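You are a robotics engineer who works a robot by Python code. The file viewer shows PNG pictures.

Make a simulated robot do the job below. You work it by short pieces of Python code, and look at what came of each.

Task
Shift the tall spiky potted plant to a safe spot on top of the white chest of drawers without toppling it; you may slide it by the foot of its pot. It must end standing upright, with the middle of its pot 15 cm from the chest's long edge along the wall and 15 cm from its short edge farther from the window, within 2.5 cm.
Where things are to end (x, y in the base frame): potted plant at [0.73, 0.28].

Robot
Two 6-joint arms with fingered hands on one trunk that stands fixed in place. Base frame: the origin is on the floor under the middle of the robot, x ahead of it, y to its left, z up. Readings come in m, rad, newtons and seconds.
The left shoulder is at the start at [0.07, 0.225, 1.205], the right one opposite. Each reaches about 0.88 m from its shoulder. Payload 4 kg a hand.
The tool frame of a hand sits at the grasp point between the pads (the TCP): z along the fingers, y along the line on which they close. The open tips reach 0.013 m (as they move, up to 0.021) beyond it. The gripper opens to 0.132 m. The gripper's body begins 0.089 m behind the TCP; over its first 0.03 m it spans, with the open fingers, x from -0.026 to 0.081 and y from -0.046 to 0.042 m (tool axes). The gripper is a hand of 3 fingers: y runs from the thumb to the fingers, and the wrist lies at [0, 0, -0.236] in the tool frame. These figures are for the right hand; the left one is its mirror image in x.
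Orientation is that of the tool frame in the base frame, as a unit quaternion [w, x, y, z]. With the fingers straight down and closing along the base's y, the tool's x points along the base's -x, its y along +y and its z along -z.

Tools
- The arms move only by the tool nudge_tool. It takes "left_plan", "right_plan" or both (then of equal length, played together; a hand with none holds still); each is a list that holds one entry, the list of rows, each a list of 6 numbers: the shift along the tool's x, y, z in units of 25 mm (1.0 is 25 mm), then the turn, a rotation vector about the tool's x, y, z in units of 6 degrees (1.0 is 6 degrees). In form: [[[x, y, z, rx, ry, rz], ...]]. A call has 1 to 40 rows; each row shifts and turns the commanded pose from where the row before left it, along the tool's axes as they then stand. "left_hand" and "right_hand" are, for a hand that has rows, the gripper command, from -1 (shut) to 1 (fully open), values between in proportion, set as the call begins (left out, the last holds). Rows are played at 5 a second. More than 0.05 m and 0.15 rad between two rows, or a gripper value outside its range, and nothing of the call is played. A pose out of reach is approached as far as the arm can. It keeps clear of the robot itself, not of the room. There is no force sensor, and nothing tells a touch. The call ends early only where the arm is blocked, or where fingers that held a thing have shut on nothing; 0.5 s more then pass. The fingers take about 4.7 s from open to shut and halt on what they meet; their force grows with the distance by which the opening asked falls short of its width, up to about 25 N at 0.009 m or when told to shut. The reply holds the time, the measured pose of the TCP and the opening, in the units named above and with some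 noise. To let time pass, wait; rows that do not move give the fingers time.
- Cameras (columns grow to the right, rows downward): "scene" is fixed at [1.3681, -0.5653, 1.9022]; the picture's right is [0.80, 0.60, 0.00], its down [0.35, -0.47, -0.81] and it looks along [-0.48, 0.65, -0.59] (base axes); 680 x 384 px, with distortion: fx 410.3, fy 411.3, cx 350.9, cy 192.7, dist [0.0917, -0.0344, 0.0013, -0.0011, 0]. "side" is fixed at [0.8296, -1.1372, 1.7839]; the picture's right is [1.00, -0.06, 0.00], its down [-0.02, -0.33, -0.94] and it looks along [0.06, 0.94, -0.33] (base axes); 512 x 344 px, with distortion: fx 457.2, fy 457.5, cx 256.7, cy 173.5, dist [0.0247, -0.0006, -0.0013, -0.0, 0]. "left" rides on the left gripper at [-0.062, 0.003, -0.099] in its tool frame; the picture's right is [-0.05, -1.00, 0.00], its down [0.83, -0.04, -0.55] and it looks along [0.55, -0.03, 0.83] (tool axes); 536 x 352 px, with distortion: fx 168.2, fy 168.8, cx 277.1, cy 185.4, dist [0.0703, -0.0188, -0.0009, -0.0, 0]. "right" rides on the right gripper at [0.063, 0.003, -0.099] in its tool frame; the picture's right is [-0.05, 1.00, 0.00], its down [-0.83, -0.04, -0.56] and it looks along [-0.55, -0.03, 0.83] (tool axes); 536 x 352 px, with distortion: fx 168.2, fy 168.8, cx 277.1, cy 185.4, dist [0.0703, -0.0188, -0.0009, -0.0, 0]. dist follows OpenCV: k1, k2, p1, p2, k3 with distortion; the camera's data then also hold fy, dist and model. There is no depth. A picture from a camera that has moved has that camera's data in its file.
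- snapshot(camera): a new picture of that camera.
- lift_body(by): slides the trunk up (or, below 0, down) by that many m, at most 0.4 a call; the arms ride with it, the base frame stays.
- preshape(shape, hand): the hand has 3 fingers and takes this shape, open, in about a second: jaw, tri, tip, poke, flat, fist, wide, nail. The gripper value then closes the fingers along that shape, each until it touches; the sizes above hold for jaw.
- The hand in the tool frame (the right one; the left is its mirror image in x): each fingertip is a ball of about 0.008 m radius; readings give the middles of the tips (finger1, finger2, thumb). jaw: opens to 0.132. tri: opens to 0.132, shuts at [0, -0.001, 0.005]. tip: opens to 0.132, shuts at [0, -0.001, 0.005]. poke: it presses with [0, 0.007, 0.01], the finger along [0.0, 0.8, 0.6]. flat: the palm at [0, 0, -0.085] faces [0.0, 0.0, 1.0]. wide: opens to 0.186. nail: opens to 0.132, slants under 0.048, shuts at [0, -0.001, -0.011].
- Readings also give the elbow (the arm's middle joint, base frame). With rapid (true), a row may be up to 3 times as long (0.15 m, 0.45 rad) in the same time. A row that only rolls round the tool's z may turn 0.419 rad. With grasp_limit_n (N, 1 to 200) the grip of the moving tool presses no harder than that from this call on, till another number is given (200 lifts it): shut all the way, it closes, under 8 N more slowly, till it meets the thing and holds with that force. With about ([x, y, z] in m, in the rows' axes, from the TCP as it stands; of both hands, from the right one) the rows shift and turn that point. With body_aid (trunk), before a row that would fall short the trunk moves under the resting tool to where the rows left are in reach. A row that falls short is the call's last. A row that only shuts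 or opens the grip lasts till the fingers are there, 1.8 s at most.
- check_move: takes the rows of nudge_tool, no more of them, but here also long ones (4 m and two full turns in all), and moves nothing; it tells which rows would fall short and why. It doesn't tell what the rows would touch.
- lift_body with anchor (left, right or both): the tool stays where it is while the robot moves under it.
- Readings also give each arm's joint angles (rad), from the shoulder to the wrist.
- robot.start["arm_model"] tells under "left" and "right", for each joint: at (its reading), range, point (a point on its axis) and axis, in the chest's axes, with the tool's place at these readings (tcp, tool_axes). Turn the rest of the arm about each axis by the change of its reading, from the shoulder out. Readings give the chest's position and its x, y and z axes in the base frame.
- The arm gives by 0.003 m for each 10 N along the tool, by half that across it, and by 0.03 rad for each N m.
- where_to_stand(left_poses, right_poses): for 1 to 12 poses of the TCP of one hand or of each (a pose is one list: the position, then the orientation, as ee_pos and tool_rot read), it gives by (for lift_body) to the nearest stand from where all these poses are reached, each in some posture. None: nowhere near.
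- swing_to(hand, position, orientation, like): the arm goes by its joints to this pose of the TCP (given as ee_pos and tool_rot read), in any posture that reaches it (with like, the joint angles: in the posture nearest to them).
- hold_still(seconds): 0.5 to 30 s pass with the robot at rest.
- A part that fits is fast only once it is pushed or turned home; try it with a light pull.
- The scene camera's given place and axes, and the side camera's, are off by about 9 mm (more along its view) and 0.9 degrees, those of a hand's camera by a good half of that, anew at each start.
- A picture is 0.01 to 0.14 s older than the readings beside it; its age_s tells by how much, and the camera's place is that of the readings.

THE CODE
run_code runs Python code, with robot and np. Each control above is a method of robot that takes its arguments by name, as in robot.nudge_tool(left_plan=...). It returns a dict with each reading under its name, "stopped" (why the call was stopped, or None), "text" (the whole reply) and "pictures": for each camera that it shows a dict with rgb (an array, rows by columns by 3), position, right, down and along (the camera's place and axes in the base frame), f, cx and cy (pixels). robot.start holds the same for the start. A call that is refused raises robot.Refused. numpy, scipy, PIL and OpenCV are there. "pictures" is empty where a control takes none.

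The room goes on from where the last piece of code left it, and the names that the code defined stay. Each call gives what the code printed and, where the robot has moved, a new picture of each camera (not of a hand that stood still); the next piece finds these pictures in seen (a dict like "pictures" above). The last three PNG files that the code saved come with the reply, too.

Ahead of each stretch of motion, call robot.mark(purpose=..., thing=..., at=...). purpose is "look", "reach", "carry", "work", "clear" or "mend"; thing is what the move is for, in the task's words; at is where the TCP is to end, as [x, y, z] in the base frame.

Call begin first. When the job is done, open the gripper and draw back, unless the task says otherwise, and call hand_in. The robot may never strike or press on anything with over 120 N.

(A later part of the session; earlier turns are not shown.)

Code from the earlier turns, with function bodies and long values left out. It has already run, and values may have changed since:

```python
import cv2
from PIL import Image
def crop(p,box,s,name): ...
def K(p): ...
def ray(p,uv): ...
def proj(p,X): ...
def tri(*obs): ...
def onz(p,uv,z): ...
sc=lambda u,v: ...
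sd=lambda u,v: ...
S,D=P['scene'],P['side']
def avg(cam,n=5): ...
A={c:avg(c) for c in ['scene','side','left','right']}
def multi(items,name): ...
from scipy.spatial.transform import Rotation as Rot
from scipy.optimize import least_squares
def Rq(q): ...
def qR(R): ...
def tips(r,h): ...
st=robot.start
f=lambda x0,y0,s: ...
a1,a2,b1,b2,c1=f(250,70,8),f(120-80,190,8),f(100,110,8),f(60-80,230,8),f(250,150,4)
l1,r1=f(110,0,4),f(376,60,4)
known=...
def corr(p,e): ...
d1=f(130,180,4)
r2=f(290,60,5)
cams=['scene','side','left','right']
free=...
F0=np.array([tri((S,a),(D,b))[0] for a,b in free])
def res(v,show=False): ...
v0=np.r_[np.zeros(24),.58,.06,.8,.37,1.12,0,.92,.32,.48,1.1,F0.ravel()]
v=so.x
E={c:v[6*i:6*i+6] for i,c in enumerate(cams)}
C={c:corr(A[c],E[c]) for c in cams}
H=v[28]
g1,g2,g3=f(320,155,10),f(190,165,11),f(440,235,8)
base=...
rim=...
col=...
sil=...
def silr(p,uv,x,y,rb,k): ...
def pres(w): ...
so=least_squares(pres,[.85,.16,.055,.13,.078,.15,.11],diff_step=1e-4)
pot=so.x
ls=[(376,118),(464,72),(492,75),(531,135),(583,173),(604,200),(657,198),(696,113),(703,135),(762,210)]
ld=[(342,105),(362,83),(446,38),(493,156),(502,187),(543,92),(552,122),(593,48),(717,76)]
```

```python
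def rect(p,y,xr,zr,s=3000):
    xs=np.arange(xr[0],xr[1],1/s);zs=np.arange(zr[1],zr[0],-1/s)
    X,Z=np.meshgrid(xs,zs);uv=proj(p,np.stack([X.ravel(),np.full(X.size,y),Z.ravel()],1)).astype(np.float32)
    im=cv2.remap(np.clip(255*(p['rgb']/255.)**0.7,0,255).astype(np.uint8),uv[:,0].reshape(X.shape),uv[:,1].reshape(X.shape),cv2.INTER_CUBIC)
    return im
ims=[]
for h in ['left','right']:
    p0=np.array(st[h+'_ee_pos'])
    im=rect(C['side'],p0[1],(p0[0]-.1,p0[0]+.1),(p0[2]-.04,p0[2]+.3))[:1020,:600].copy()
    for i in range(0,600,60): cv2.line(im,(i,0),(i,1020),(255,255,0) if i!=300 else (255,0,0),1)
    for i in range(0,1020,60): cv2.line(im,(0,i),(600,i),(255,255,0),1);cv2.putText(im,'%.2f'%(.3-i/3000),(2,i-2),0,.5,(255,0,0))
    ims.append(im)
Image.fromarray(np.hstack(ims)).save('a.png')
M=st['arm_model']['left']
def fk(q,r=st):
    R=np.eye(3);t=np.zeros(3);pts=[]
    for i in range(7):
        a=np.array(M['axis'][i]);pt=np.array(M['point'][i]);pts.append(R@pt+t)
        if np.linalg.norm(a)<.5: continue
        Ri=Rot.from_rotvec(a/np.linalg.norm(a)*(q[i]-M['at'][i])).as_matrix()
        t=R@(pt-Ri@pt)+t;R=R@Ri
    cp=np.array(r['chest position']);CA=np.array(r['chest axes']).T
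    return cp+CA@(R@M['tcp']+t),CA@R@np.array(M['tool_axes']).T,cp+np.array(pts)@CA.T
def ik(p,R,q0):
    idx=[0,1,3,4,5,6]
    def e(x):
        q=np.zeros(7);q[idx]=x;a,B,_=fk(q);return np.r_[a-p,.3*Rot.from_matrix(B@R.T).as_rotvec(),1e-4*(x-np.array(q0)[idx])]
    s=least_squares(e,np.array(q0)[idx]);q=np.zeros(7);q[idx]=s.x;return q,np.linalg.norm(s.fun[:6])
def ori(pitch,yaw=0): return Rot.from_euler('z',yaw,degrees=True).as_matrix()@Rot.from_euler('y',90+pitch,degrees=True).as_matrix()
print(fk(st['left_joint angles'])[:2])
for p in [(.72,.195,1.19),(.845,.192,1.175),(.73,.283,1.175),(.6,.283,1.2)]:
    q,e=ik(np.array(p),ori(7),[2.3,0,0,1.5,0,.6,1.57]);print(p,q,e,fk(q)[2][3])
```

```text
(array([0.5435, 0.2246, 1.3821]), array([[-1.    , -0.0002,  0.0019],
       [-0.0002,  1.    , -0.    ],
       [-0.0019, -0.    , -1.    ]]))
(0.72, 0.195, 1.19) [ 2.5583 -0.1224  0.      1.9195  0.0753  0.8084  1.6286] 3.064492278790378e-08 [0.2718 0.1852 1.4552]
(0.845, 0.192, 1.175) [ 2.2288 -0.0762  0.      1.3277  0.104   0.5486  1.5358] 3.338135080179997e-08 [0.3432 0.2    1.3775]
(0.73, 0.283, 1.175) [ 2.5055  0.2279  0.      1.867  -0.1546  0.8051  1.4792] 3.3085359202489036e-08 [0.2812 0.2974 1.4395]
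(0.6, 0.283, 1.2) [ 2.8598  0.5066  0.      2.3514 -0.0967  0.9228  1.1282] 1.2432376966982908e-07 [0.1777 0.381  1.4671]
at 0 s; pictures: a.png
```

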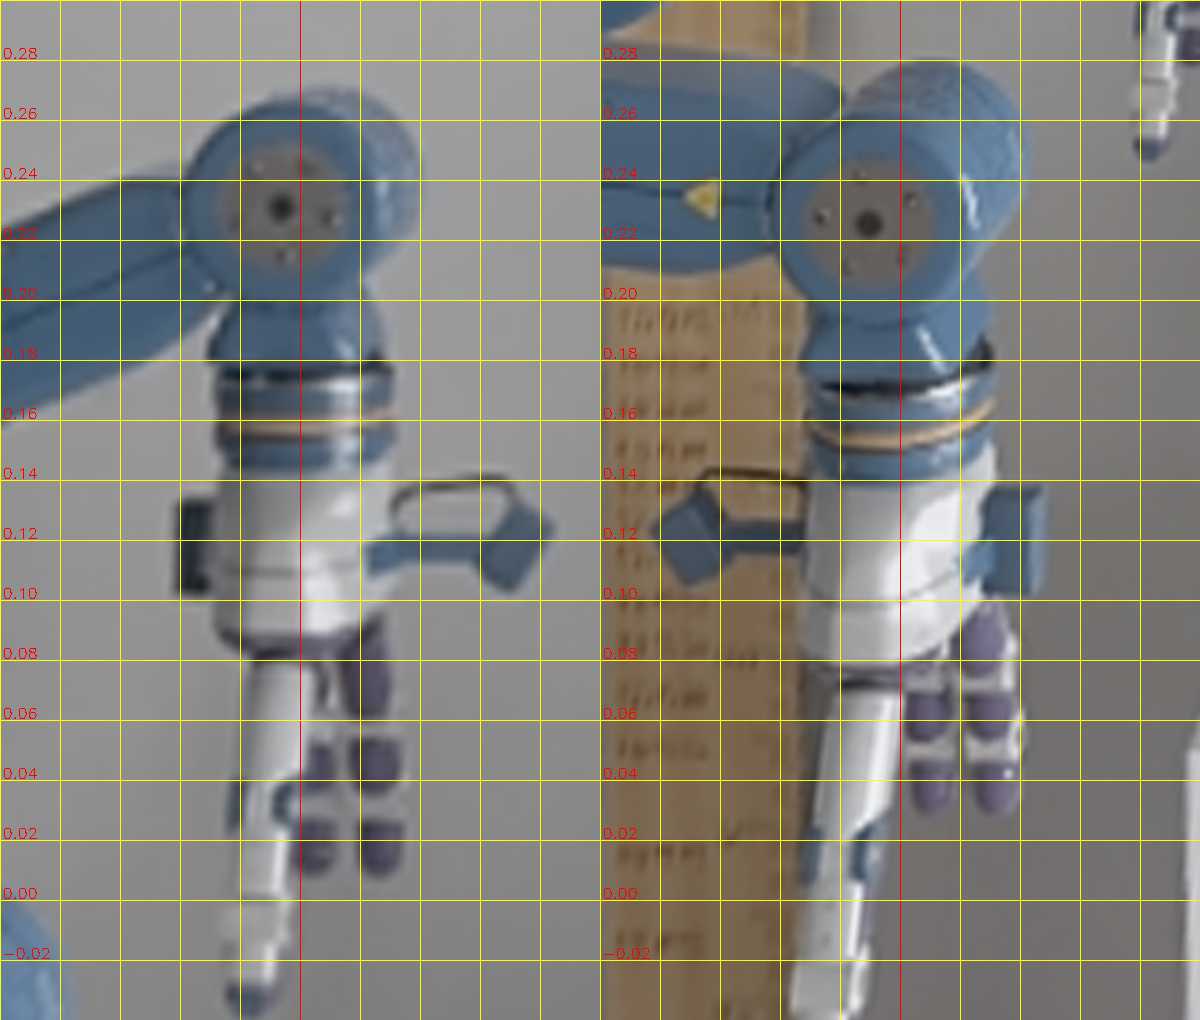

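```python
def rows_for(p,R,poses):
    out=[]
    for p2,R2 in poses:
        out.append([float(x) for x in np.r_[R.T@(p2-p)/.025,np.degrees(Rot.from_matrix(R.T@R2).as_rotvec())/6]]);p,R=p2,R2
    return out
ss=lambda t:(lambda u:u*u*(3-2*u))(np.clip(t,0,1))
p0=np.array([.5462,.2248,1.3812]);R0=ori(90)
pg=np.array([.735,.193,H+.052])
N=18;poses=[]
for i in range(1,N+1):
    t=i/N
    poses.append((np.array([p0[0]+(pg[0]-p0[0])*ss(t),p0[1]+(pg[1]-p0[1])*ss((t-.62)/.38),p0[2]+(pg[2]-p0[2])*ss(t)]),ori(90-84*ss(t/.88))))
q=np.array(st['left_joint angles'])
for p,R in poses:
    q,e=ik(p,R,q);print(p,q.round(2),fk(q)[2][5],round(e,4))
rows=rows_for(p0,R0,poses);print(np.abs(rows).max(0))
print(robot.check_move(left_plan=[rows])['text'])
```

```text
[0.5479 0.2248 1.3794] [ 2.6   0.    0.    0.63 -0.   -1.95  1.57] [0.5439 0.2248 1.6157] 0.0
[0.5527 0.2248 1.3744] [ 2.65  0.    0.    0.74 -0.   -1.85  1.57] [0.5375 0.2248 1.6102] 0.0
[0.5602 0.2248 1.3665] [ 2.72  0.    0.    0.88 -0.   -1.7   1.57] [0.5277 0.2248 1.6006] 0.0
[0.57   0.2248 1.3562] [ 2.79  0.    0.    1.03 -0.   -1.53  1.57] [0.5154 0.2248 1.5861] 0.0
[0.5818 0.2248 1.3438] [ 2.86  0.    0.    1.2  -0.   -1.32  1.57] [0.5017 0.2248 1.5661] 0.0
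[0.5951 0.2248 1.3298] [ 2.92  0.    0.    1.36 -0.   -1.09  1.57] [0.4878 0.2248 1.5403] 0.0
[0.6097 0.2248 1.3146] [ 2.97  0.    0.    1.51 -0.   -0.85  1.57] [0.4751 0.2248 1.5089] 0.0
[0.6249 0.2248 1.2986] [ 2.99  0.    0.    1.66 -0.   -0.59  1.57] [0.4649 0.2248 1.4724] 0.0
[0.6406 0.2248 1.2821] [ 2.98  0.    0.    1.78 -0.   -0.32  1.57] [0.4582 0.2248 1.4323] 0.0
[0.6563 0.2248 1.2657] [ 2.95  0.    0.    1.87 -0.01 -0.06  1.58] [0.4555 0.2248 1.3903] 0.0
[0.6715 0.2248 1.2497] [2.88 0.   0.   1.94 0.   0.19 1.57] [0.4569 0.2248 1.3485] 0.0
[0.6861 0.2235 1.2344] [ 2.8  -0.    0.    1.96  0.    0.41  1.58] [0.4619 0.2235 1.3091] 0.0
[0.6994 0.2191 1.2204] [ 2.72 -0.02  0.    1.97  0.01  0.59  1.59] [0.4693 0.2191 1.2741] 0.0
[0.7112 0.2129 1.2081] [ 2.63 -0.05  0.    1.95  0.03  0.72  1.6 ] [0.4779 0.2129 1.2456] 0.0
[0.721  0.206  1.1978] [ 2.57 -0.08  0.    1.92  0.05  0.8   1.61] [0.4863 0.206  1.2253] 0.0
[0.7285 0.1996 1.1899] [ 2.53 -0.1   0.    1.89  0.07  0.82  1.61] [0.4935 0.1995 1.2146] 0.0
[0.7333 0.1948 1.1848] [ 2.51 -0.12  0.    1.87  0.08  0.82  1.62] [0.4983 0.1948 1.2095] 0.0
[0.735  0.193  1.1831] [ 2.5  -0.12  0.    1.86  0.08  0.82  1.62] [0.5    0.193  1.2078] 0.0
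[0.3746 0.2768 0.9084 0.     1.3203 0.    ]
left hand would fall short: row 8, 9, 10, 11, 12, 13, 14, 15 (row 8: joint 1 at its end (1 is at the shoulder); short by 0.02 m and 0.14 rad; another posture of the arm reaches the last pose; with body_aid the robot looks for a place from which the rows are in reach)
left fingertips at the last pose, as now bent (base frame): [[0.741, 0.267, 1.195], [0.738, 0.267, 1.171], [0.738, 0.118, 1.183]]
at 0 s; pictures: scene, side
```

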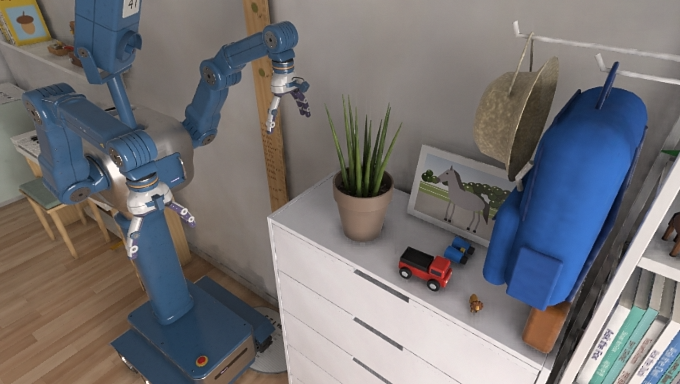

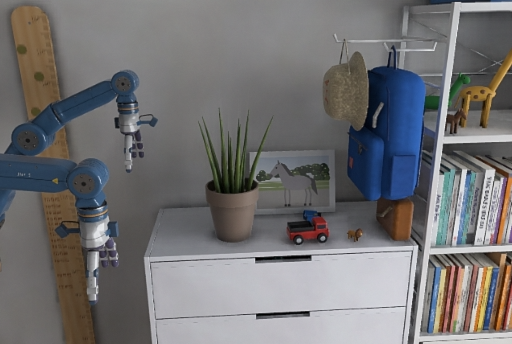

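```python
w0=p0-.236*R0[:,2];w1=pg-.236*ori(6)[:,2]
N=20;poses=[]
for i in range(1,N+1):
    t=i/N;s=ss(t/1.0);R=ori(90-84*ss(t/.95))
    w=w0+(w1-w0)*s;w[0]-=0.022*np.sin(np.pi*s);w[1]=w0[1]+(w1[1]-w0[1])*ss((t-.65)/.35)
    poses.append((w+.236*R[:,2],R))
q=np.array(st['left_joint angles'])
for p,R in poses:
    q,e=ik(p,R,q);print(p,q.round(2),'cam',p+R@[-.081,0,-.1])
rows=rows_for(p0,R0,poses);print(np.abs(rows).max(0))
print(robot.check_move(left_plan=[rows])['text'])
```

```text
[0.5481 0.2248 1.3782] [ 2.59  0.    0.    0.62 -0.   -1.96  1.57] cam [0.628  0.2248 1.4792]
[0.5537 0.2248 1.37  ] [ 2.63  0.    0.    0.72 -0.   -1.87  1.57] cam [0.6301 0.2248 1.4735]
[0.5624 0.2248 1.3575] [ 2.68  0.    0.    0.84 -0.   -1.74  1.57] cam [0.6332 0.2248 1.4649]
[0.5737 0.2248 1.3419] [ 2.73  0.    0.    0.97 -0.   -1.59  1.57] cam [0.6369 0.2248 1.454 ]
[0.5873 0.2248 1.3246] [ 2.77  0.    0.    1.11 -0.   -1.41  1.57] cam [0.6409 0.2248 1.4416]
[0.6026 0.2248 1.3068] [ 2.81  0.    0.    1.24 -0.   -1.22  1.57] cam [0.6448 0.2248 1.4283]
[0.619  0.2248 1.2894] [ 2.83  0.    0.    1.36 -0.   -1.02  1.57] cam [0.6484 0.2248 1.4147]
[0.6359 0.2248 1.2732] [ 2.85  0.    0.    1.47 -0.   -0.82  1.57] cam [0.6513 0.2248 1.401 ]
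[0.6528 0.2248 1.2589] [ 2.85  0.    0.    1.57 -0.   -0.61  1.57] cam [0.6535 0.2248 1.3876]
[0.669  0.2248 1.2465] [ 2.84  0.    0.    1.65 -0.   -0.4   1.57] cam [0.6549 0.2248 1.3744]
[0.684  0.2248 1.2361] [ 2.82  0.    0.    1.72 -0.   -0.19  1.57] cam [0.6554 0.2248 1.3616]
[0.6974 0.2248 1.2275] [2.78 0.   0.   1.77 0.02 0.01 1.55] cam [0.6551 0.2248 1.349 ]
[0.7086 0.2248 1.2203] [2.74 0.   0.   1.81 0.   0.19 1.57] cam [0.6539 0.2248 1.3367]
[0.7176 0.223  1.214 ] [ 2.69 -0.01  0.    1.84  0.    0.36  1.58] cam [0.6521 0.223  1.3247]
[0.7244 0.2185 1.2083] [ 2.65 -0.02  0.    1.86  0.01  0.51  1.58] cam [0.6499 0.2185 1.3132]
[0.7292 0.2123 1.2028] [ 2.6  -0.05  0.    1.86  0.03  0.63  1.59] cam [0.6475 0.2123 1.3023]
[0.7323 0.2055 1.1973] [ 2.56 -0.07  0.    1.86  0.05  0.72  1.6 ] cam [0.6455 0.2055 1.2924]
[0.734  0.1993 1.1918] [ 2.53 -0.1   0.    1.86  0.07  0.79  1.61] cam [0.6441 0.1993 1.2839]
[0.7348 0.1948 1.186 ] [ 2.51 -0.11  0.    1.86  0.08  0.82  1.62] cam [0.6438 0.1948 1.2771]
[0.735  0.193  1.1831] [ 2.5  -0.12  0.    1.86  0.08  0.82  1.62] cam [0.644  0.193  1.2741]
[0.4201 0.2707 0.8772 0.     1.1042 0.    ]
every row is in reach
left fingertips at the last pose, as now bent (base frame): [[0.74, 0.267, 1.195], [0.738, 0.267, 1.171], [0.738, 0.118, 1.183]]
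at 0 s; pictures: scene, side
```

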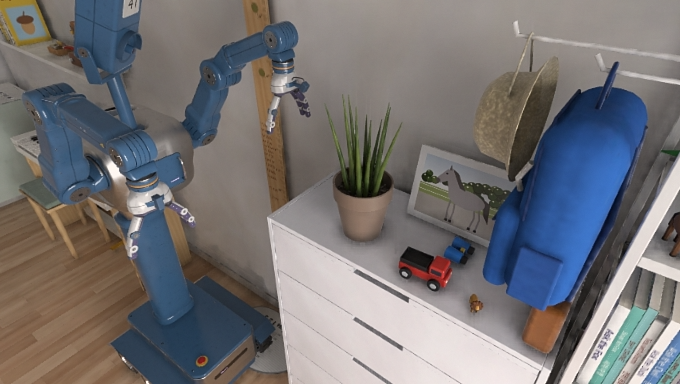

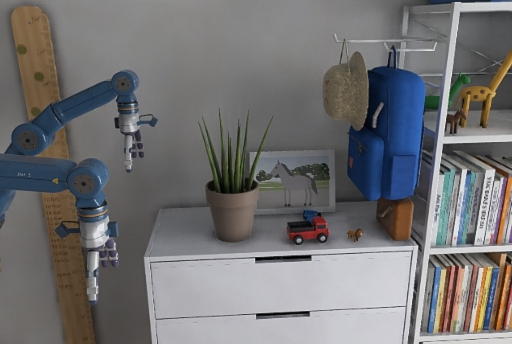

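```python
robot.mark(purpose='reach',thing='potted plant',at=[0.846,0.192,round(float(H+.042),3)])
r=robot.preshape(shape='wide',hand='left')
r=robot.nudge_tool(left_plan=[rows],left_hand=1.0)
print(r['text'])
cp,cR=poses[-1]
```

```text
t: 5.9
left_ee_pos: [0.736, 0.1925, 1.1844]
left_tool_rot: [0.668, -0.001, 0.744, -0.001]
left_grip_width: 0.1838
left_shape: wide
left_fingertips: [[-0.0117, 0.1011, -0.0122], [0.0124, 0.1009, -0.0123], [0.0001, -0.102, -0.0158]]
left_joint angles: [2.512, -0.124, 0.0, 1.869, 0.084, 0.822, 1.625]
left_elbow: [0.2824, 0.1841, 1.4461]
right_ee_pos: [0.5464, -0.2269, 1.2423]
right_tool_rot: [-0.002, -0.001, 1.0, 0.001]
right_grip_width: 0.132
right_shape: jaw
right_fingertips: [[0.0117, 0.0734, 0.0049], [-0.0122, 0.0743, 0.0048], [-0.0007, -0.0748, 0.0039]]
right_joint angles: [2.738, 0.0, 0.0, 1.288, 0.0, -1.449, -1.571]
right_elbow: [0.223, -0.224, 1.4903]
left joints allow a turn about the tool's z of: [4.538, -1.396]
trunk travel left (down, up): [-0.738, 0.102]
chest position: [0.004, -0.0023, 1.2048]
chest axes: [[1.0, 0.0002, -0.003], [-0.0002, 1.0, 0.0005], [0.003, -0.0005, 1.0]]
at 6 s; pictures: scene, left, side
```

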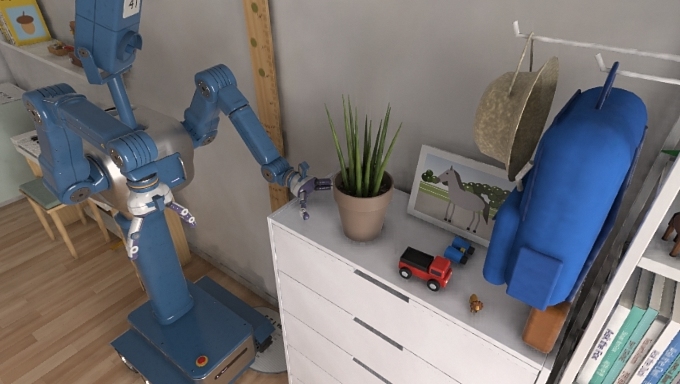

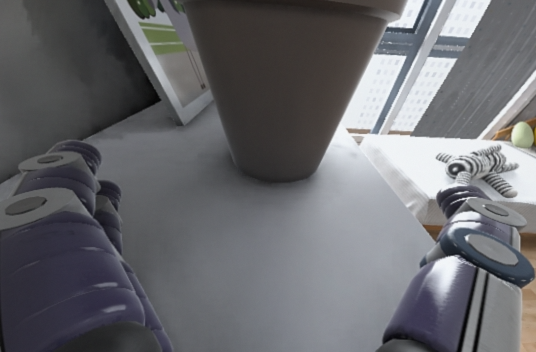

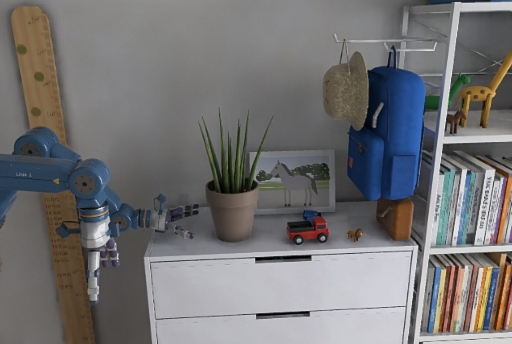

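```python
Rl0=Rq(st['left_tool_rot'])
def lcorr(p,R):
    T=R@Rl0.T;return corr(p,np.r_[T@E['left'][:3],T@E['left'][3:]])
def overlay(p,xy,box,s,name,extra=None):
    im=Image.fromarray(np.clip(255*(p['rgb']/255.)**0.7,0,255).astype(np.uint8)).crop(box)
    im=np.array(im.resize((im.width*s,im.height*s),Image.BICUBIC))
    a=np.linspace(0,2*np.pi,48);pts=[]
    for z,rr in [(0,pot[2]),(.06,pot[2]+.06*pot[3]),(pot[6],pot[4]-.002),(pot[5],pot[4])]:
        pts+=list(np.stack([xy[0]+rr*np.cos(a),xy[1]+rr*np.sin(a),0*a+H+z],1))
    for x in np.arange(.58,1.4,.02): pts+=[[x,.0667,H],[x,.437,H]]
    if extra is not None: pts+=list(extra)
    pts=np.array(pts);d=pts-p['position'];pts=pts[(d@p['along'])/np.linalg.norm(d,axis=1)>.5]
    for u,w in proj(p,pts): cv2.circle(im,(int((u+.5-box[0])*s),int((w+.5-box[1])*s)),2,(255,0,0),-1)
    Image.fromarray(im).save(name)
B={c:avg(c,4) for c in ['scene','side','left']}
Lc=lcorr(B['left'],Rq(r['left_tool_rot']))
overlay(Lc,pot[:2],(60,0,460,260),3,'a.png')
overlay(corr(B['side'],E['side']),pot[:2],(110,170,280,270),8,'b.png',tips(r,'left'))
overlay(corr(B['scene'],E['scene']),pot[:2],(260,150,410,255),8,'c.png',tips(r,'left'))
```

```text
at 6 s; pictures: a.png, b.png, c.png
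```

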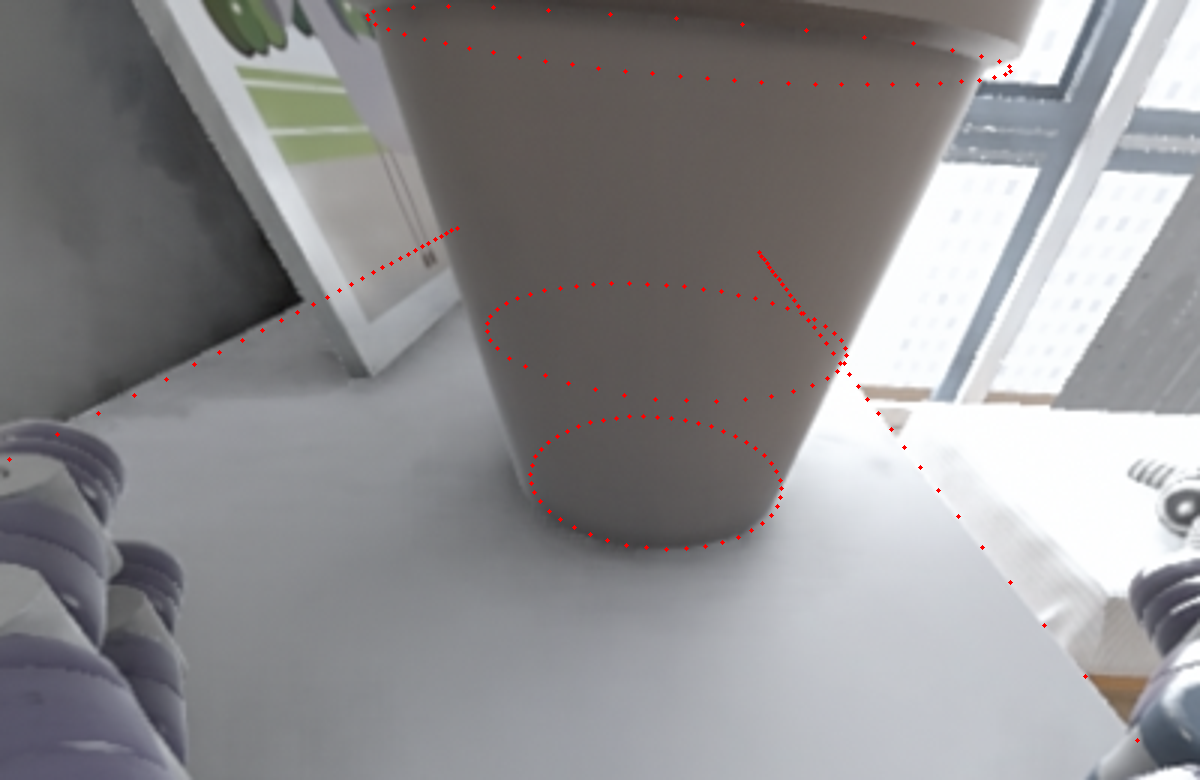

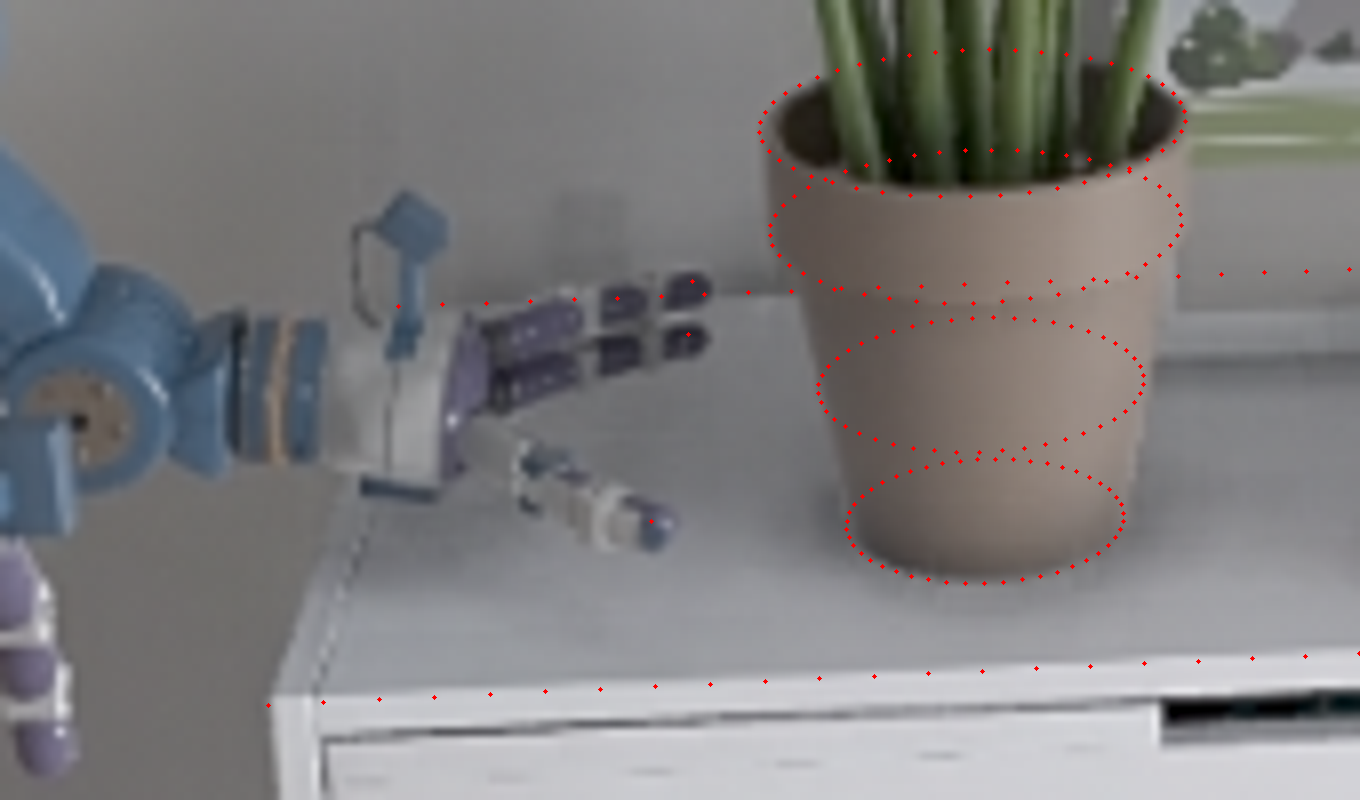

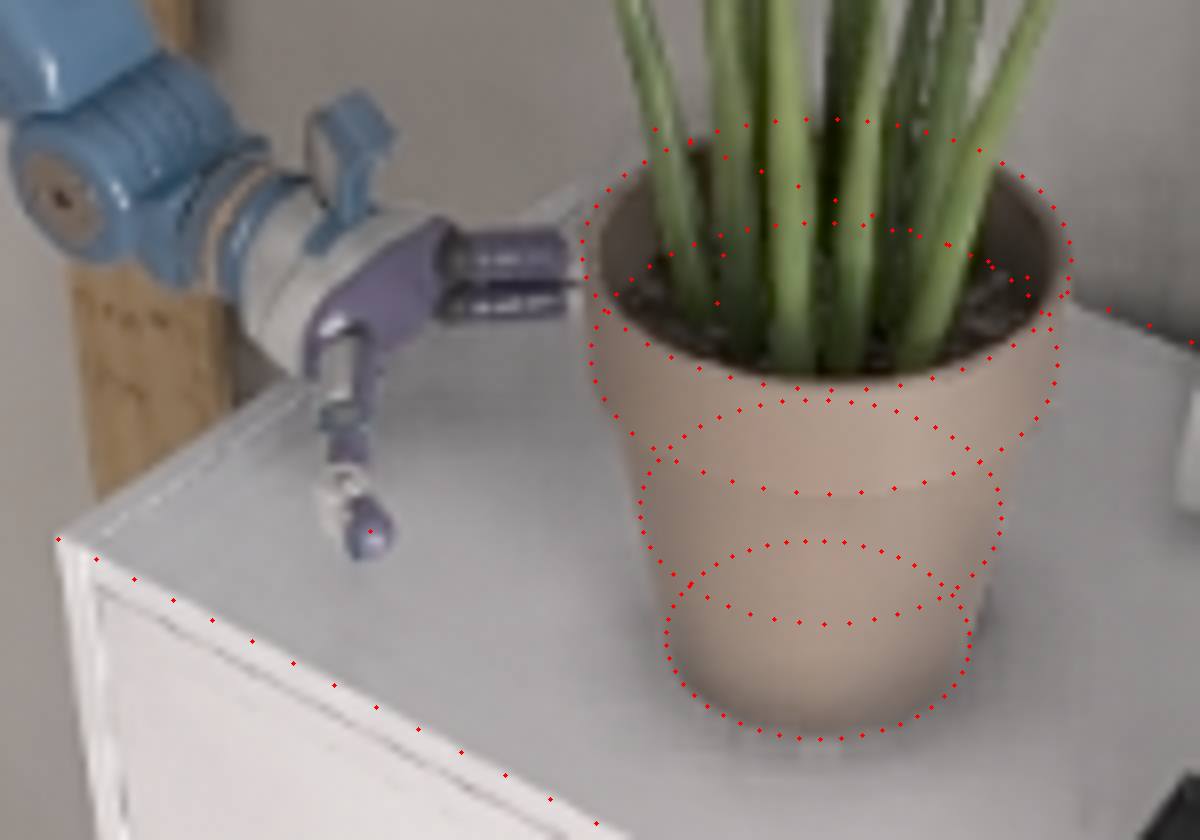

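```python
def go(p,R,n,**kw):
    global cp,cR
    p=np.array(p,float);rv=Rot.from_matrix(cR.T@R).as_rotvec()
    ps=[(cp+(p-cp)*ss(i/n),cR@Rot.from_rotvec(rv*ss(i/n)).as_matrix()) for i in range(1,n+1)]
    r=robot.nudge_tool(left_plan=[rows_for(cp,cR,ps)],**kw);cp,cR=p,R
    print({k:r[k] for k in r if k.startswith('left') or k in('stopped','t')});return r
r=go([.848,.195,H+.043],ori(6),9,left_hand=0.75)
```

```text
{'stopped': None, 't': 8.2, 'left_ee_pos': [0.8477, 0.1955, 1.1732], 'left_tool_rot': [0.668, -0.001, 0.744, -0.001], 'left_grip_width': 0.1631, 'left_shape': 'wide', 'left_fingertips': [[-0.012, 0.0887, -0.0049], [0.012, 0.0895, -0.0057], [0.0004, -0.0907, -0.0065]], 'left_joint angles': [2.232, -0.068, 0.0, 1.342, 0.089, 0.579, 1.548], 'left_elbow': [0.344, 0.2048, 1.3768], "left joints allow a turn about the tool's z of": [4.538, -1.396]}
at 8 s; pictures: scene, left, side
```

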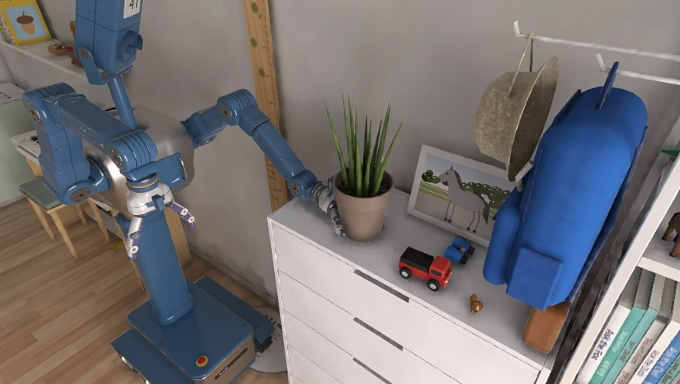

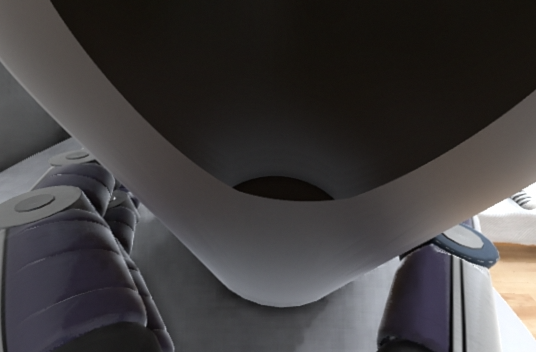

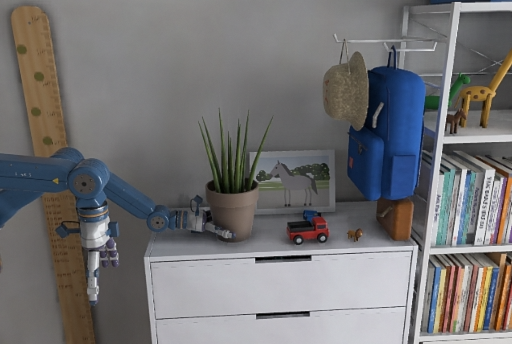

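```python
B={c:avg(c,4) for c in ['scene','side']}
overlay(corr(B['side'],E['side']),pot[:2],(130,170,280,270),8,'b.png',tips(r,'left'))
overlay(corr(B['scene'],E['scene']),pot[:2],(260,150,410,255),8,'c.png',tips(r,'left'))
```

```text
at 8 s; pictures: b.png, c.png
```

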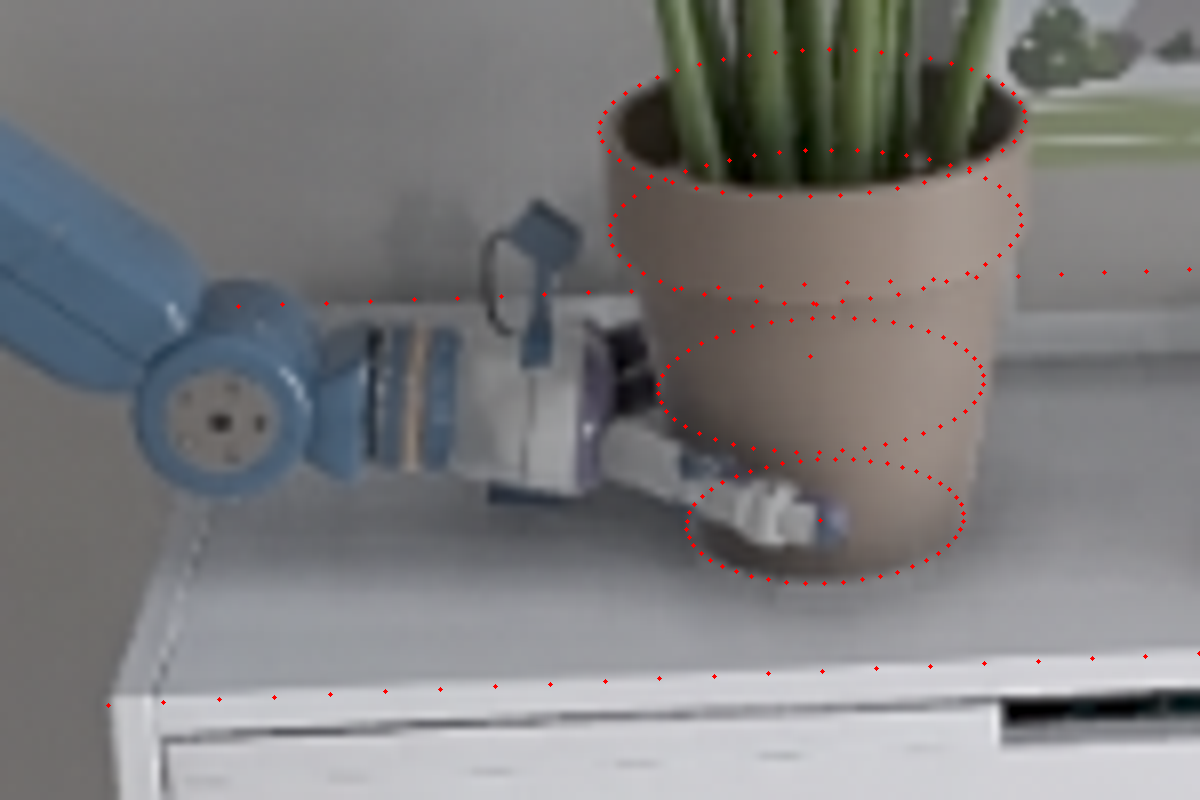

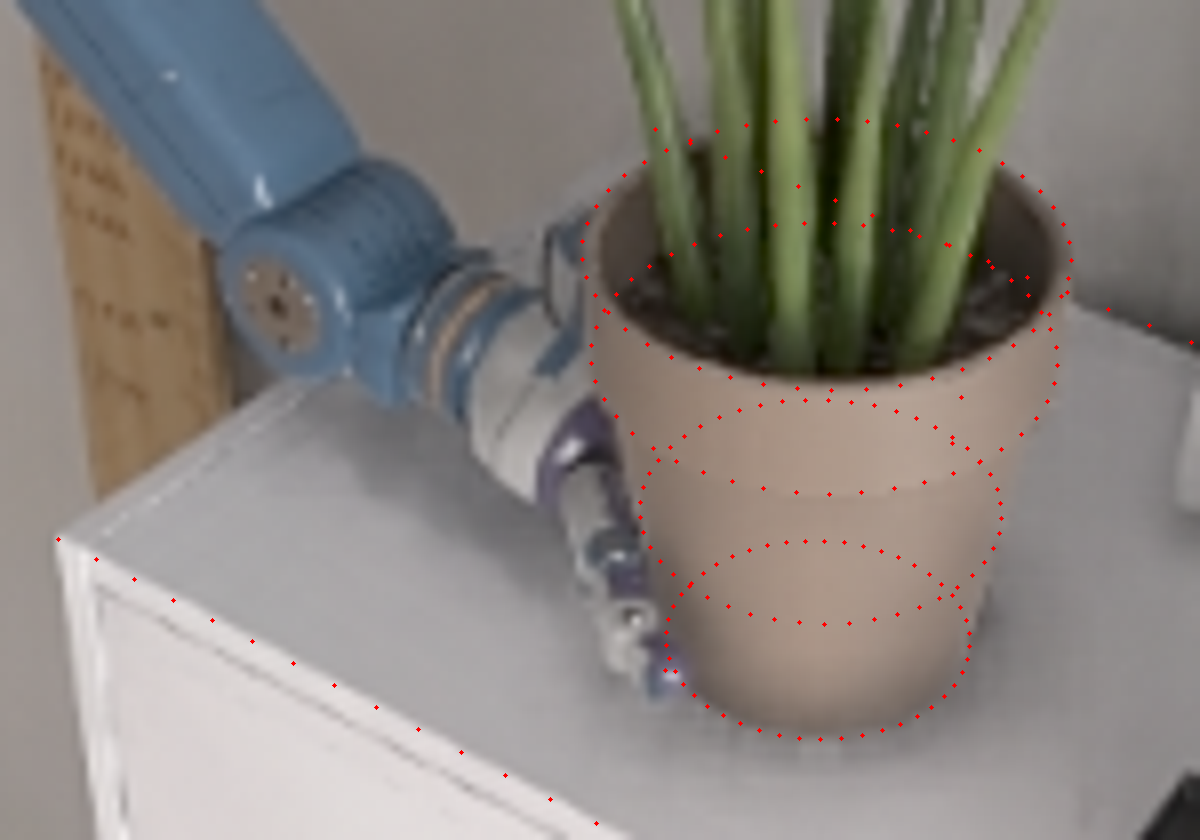

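```python
r=robot.nudge_tool(left_plan=[[[0,0,0,0,0,0]]],left_hand=-1.0,grasp_limit_n=25)
print(r['text'])
B={c:avg(c,3) for c in ['scene','side']}
overlay(corr(B['side'],E['side']),pot[:2],(130,170,280,270),8,'b.png',tips(r,'left'))
overlay(corr(B['scene'],E['scene']),pot[:2],(260,150,410,255),8,'c.png',tips(r,'left'))
```

```text
t: 11.1
left_ee_pos: [0.8473, 0.1936, 1.1732]
left_tool_rot: [0.669, 0.0, 0.743, -0.002]
left_grip_width: 0.1226
left_shape: wide
left_fingertips: [[-0.0124, 0.0695, 0.0056], [0.0126, 0.0615, 0.0051], [-0.001, -0.0764, 0.0021]]
left_joint angles: [2.227, -0.068, 0.0, 1.339, 0.086, 0.581, 1.55]
left_elbow: [0.3442, 0.2026, 1.3781]
right_ee_pos: [0.5462, -0.2254, 1.2435]
right_tool_rot: [-0.001, -0.001, 1.0, 0.001]
right_grip_width: 0.132
right_shape: jaw
right_fingertips: [[0.0117, 0.0734, 0.0049], [-0.0122, 0.0743, 0.0048], [-0.0007, -0.0748, 0.0039]]
right_joint angles: [2.744, 0.0, 0.0, 1.293, 0.0, -1.447, -1.571]
right_elbow: [0.2258, -0.2257, 1.4904]
left joints allow a turn about the tool's z of: [4.538, -1.396]
trunk travel left (down, up): [-0.738, 0.102]
chest position: [0.0039, -0.0021, 1.2045]
chest axes: [[1.0, 0.0, -0.0034], [0.0, 1.0, 0.001], [0.0034, -0.001, 1.0]]
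at 11 s; pictures: scene, left, side, b.png, c.png
```

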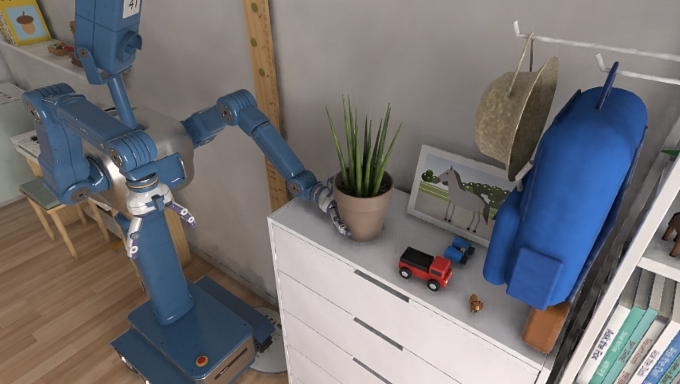

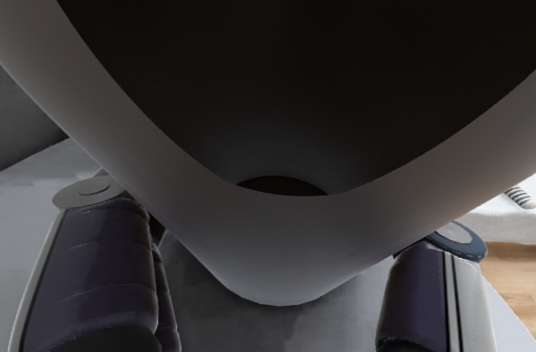

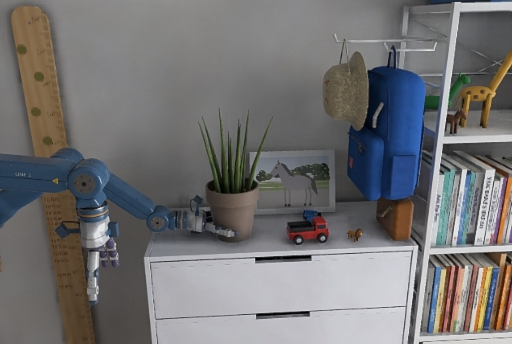

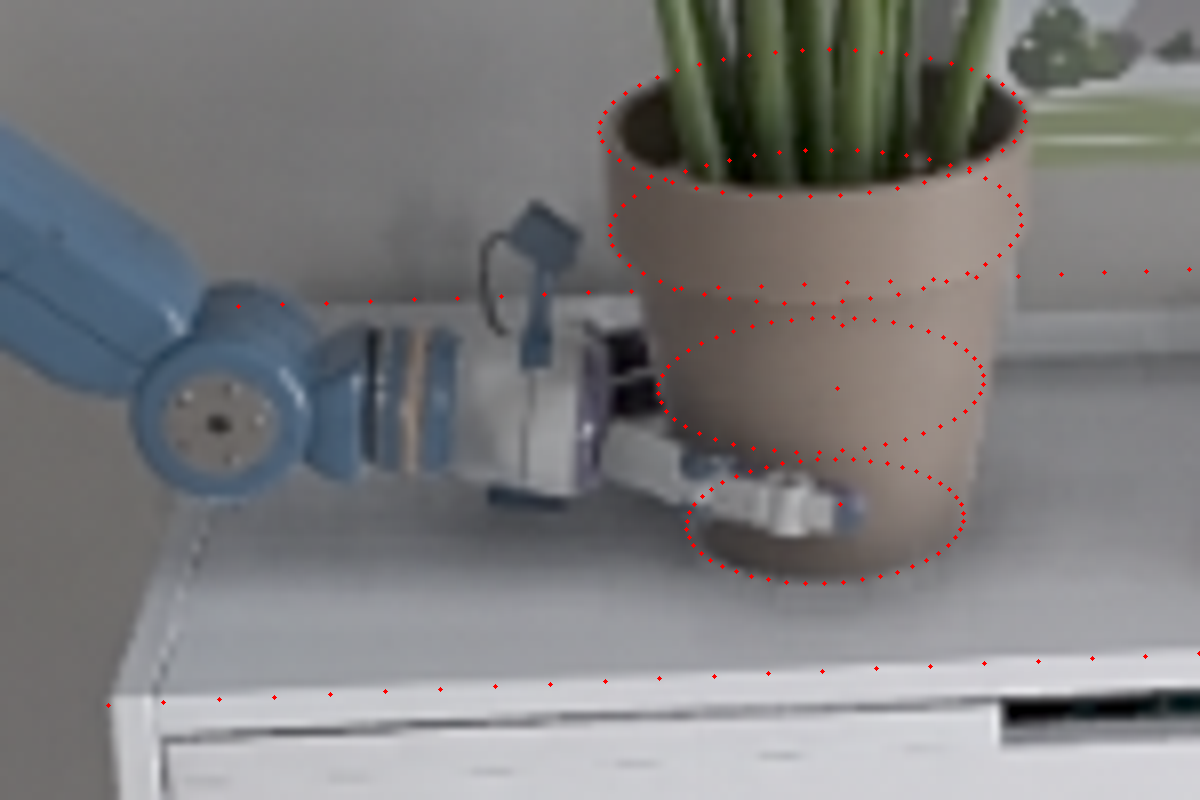

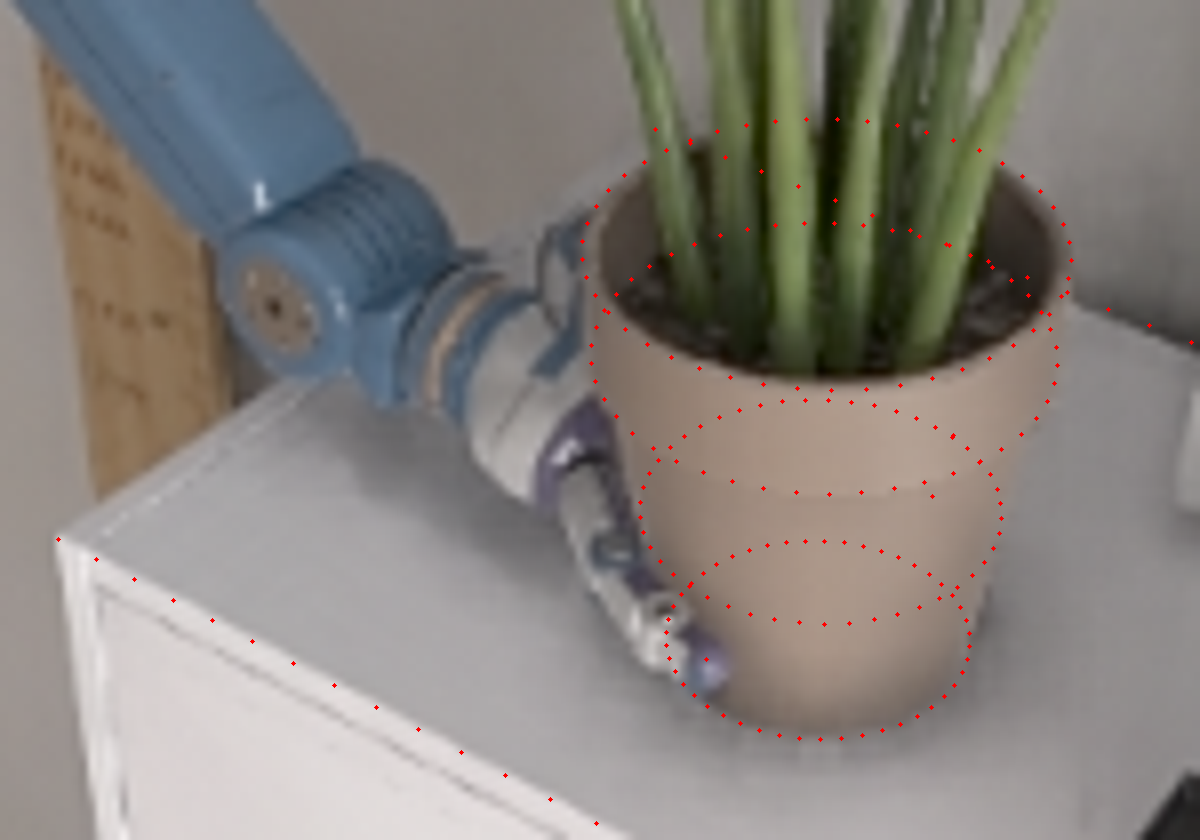

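```python
gp=cp.copy();end=gp+np.array([-.114,.091,0])
robot.mark(purpose='carry',thing='potted plant',at=[round(float(x),3) for x in end])
r=go(gp+(end-gp)*.3,ori(6,1.8),8)
B={c:avg(c,3) for c in ['scene','side']}
xy=pot[:2]+(cp-gp)[:2]
overlay(corr(B['side'],E['side']),xy,(130,170,280,270),8,'b.png',tips(r,'left'))
overlay(corr(B['scene'],E['scene']),xy,(260,140,410,245),8,'c.png',tips(r,'left'))
```

```text
{'stopped': None, 't': 13.1, 'left_ee_pos': [0.8154, 0.2209, 1.1738], 'left_tool_rot': [0.669, -0.01, 0.743, 0.009], 'left_grip_width': 0.1222, 'left_shape': 'wide', 'left_fingertips': [[-0.0118, 0.0675, 0.0072], [0.0125, 0.0603, 0.0062], [-0.0004, -0.08, 0.0003]], 'left_joint angles': [2.327, -0.023, 0.0, 1.534, 0.068, 0.681, 1.539], 'left_elbow': [0.3236, 0.2169, 1.4038], "left joints allow a turn about the tool's z of": [4.538, -1.396]}
at 13 s; pictures: scene, left, side, b.png, c.png
```

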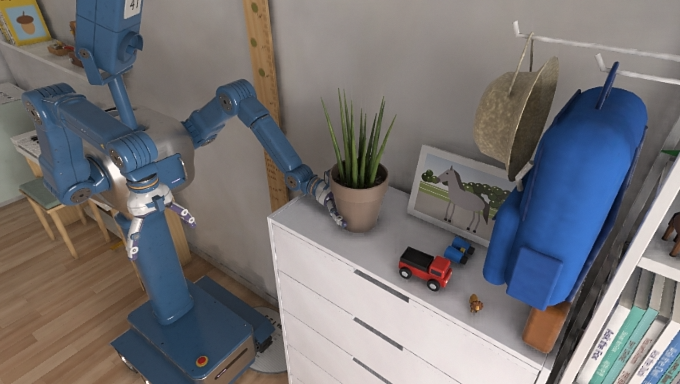

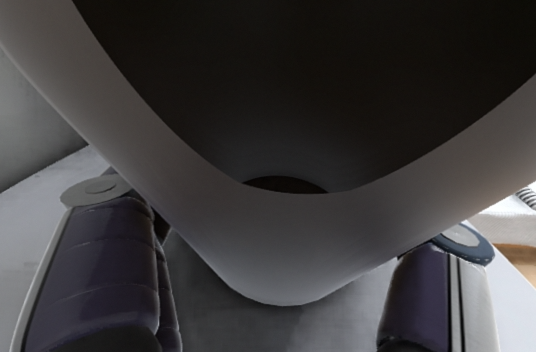

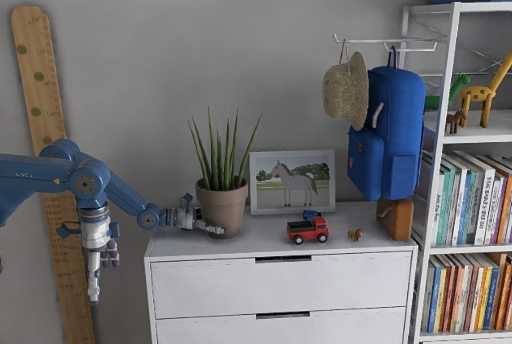

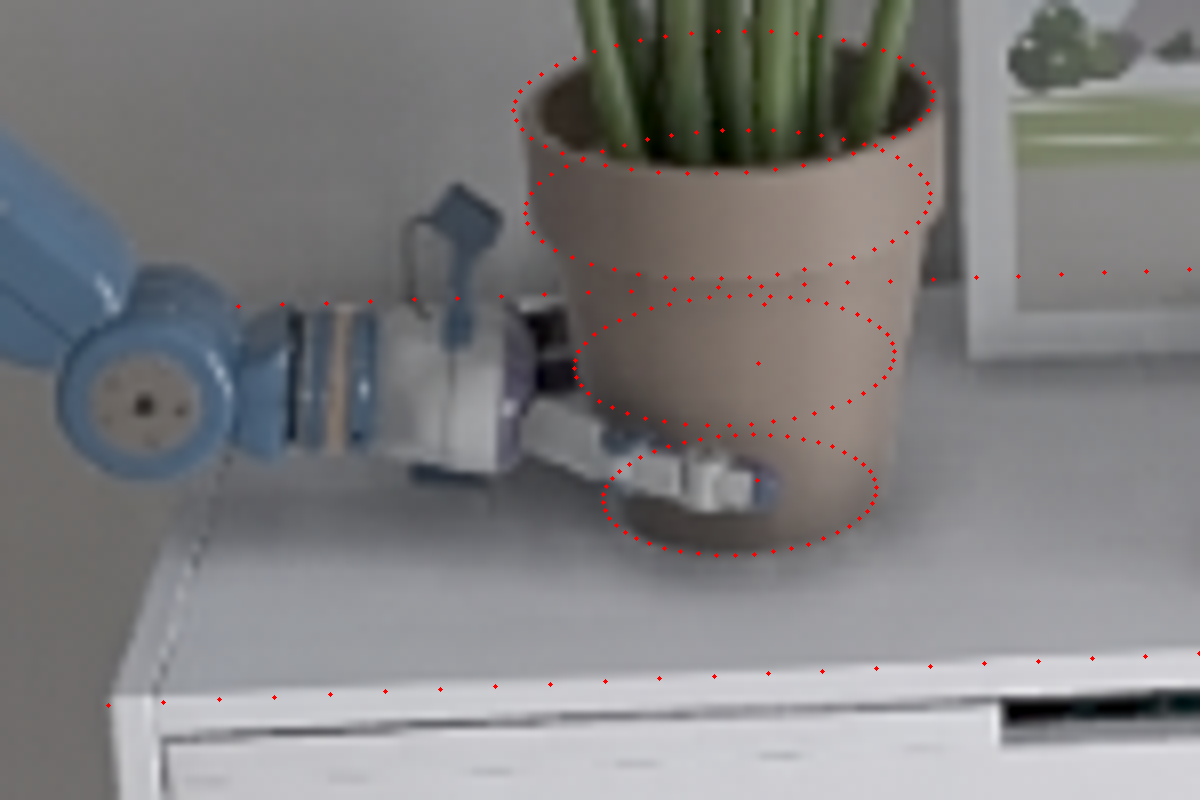

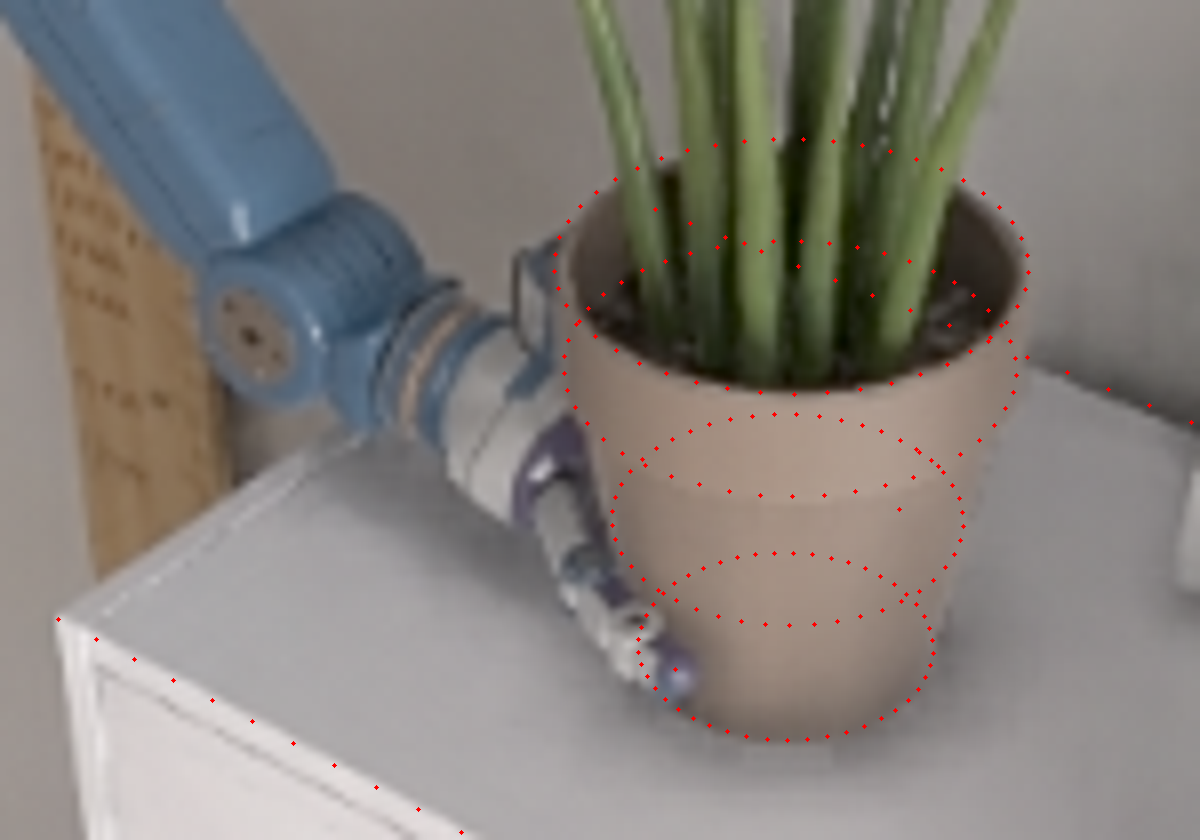

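```python
r=go(end+[-.002,.001,0],ori(6,6),16)
B={c:avg(c,3) for c in ['scene','side']}
xy=[.73,.283]
overlay(corr(B['side'],E['side']),xy,(110,160,260,270),8,'b.png',tips(r,'left'))
overlay(corr(B['scene'],E['scene']),xy,(260,125,410,230),8,'c.png',tips(r,'left'))
```

```text
{'stopped': None, 't': 16.7, 'left_ee_pos': [0.7322, 0.2853, 1.1731], 'left_tool_rot': [0.668, -0.04, 0.742, 0.036], 'left_grip_width': 0.1223, 'left_shape': 'wide', 'left_fingertips': [[-0.0113, 0.0662, 0.0067], [0.0119, 0.0589, 0.0072], [0.0007, -0.081, -0.0003]], 'left_joint angles': [2.505, 0.15, 0.0, 1.894, 0.035, 0.871, 1.431], 'left_elbow': [0.2863, 0.2703, 1.4407], "left joints allow a turn about the tool's z of": [4.363, -1.571]}
at 17 s; pictures: scene, left, side, b.png, c.png
```

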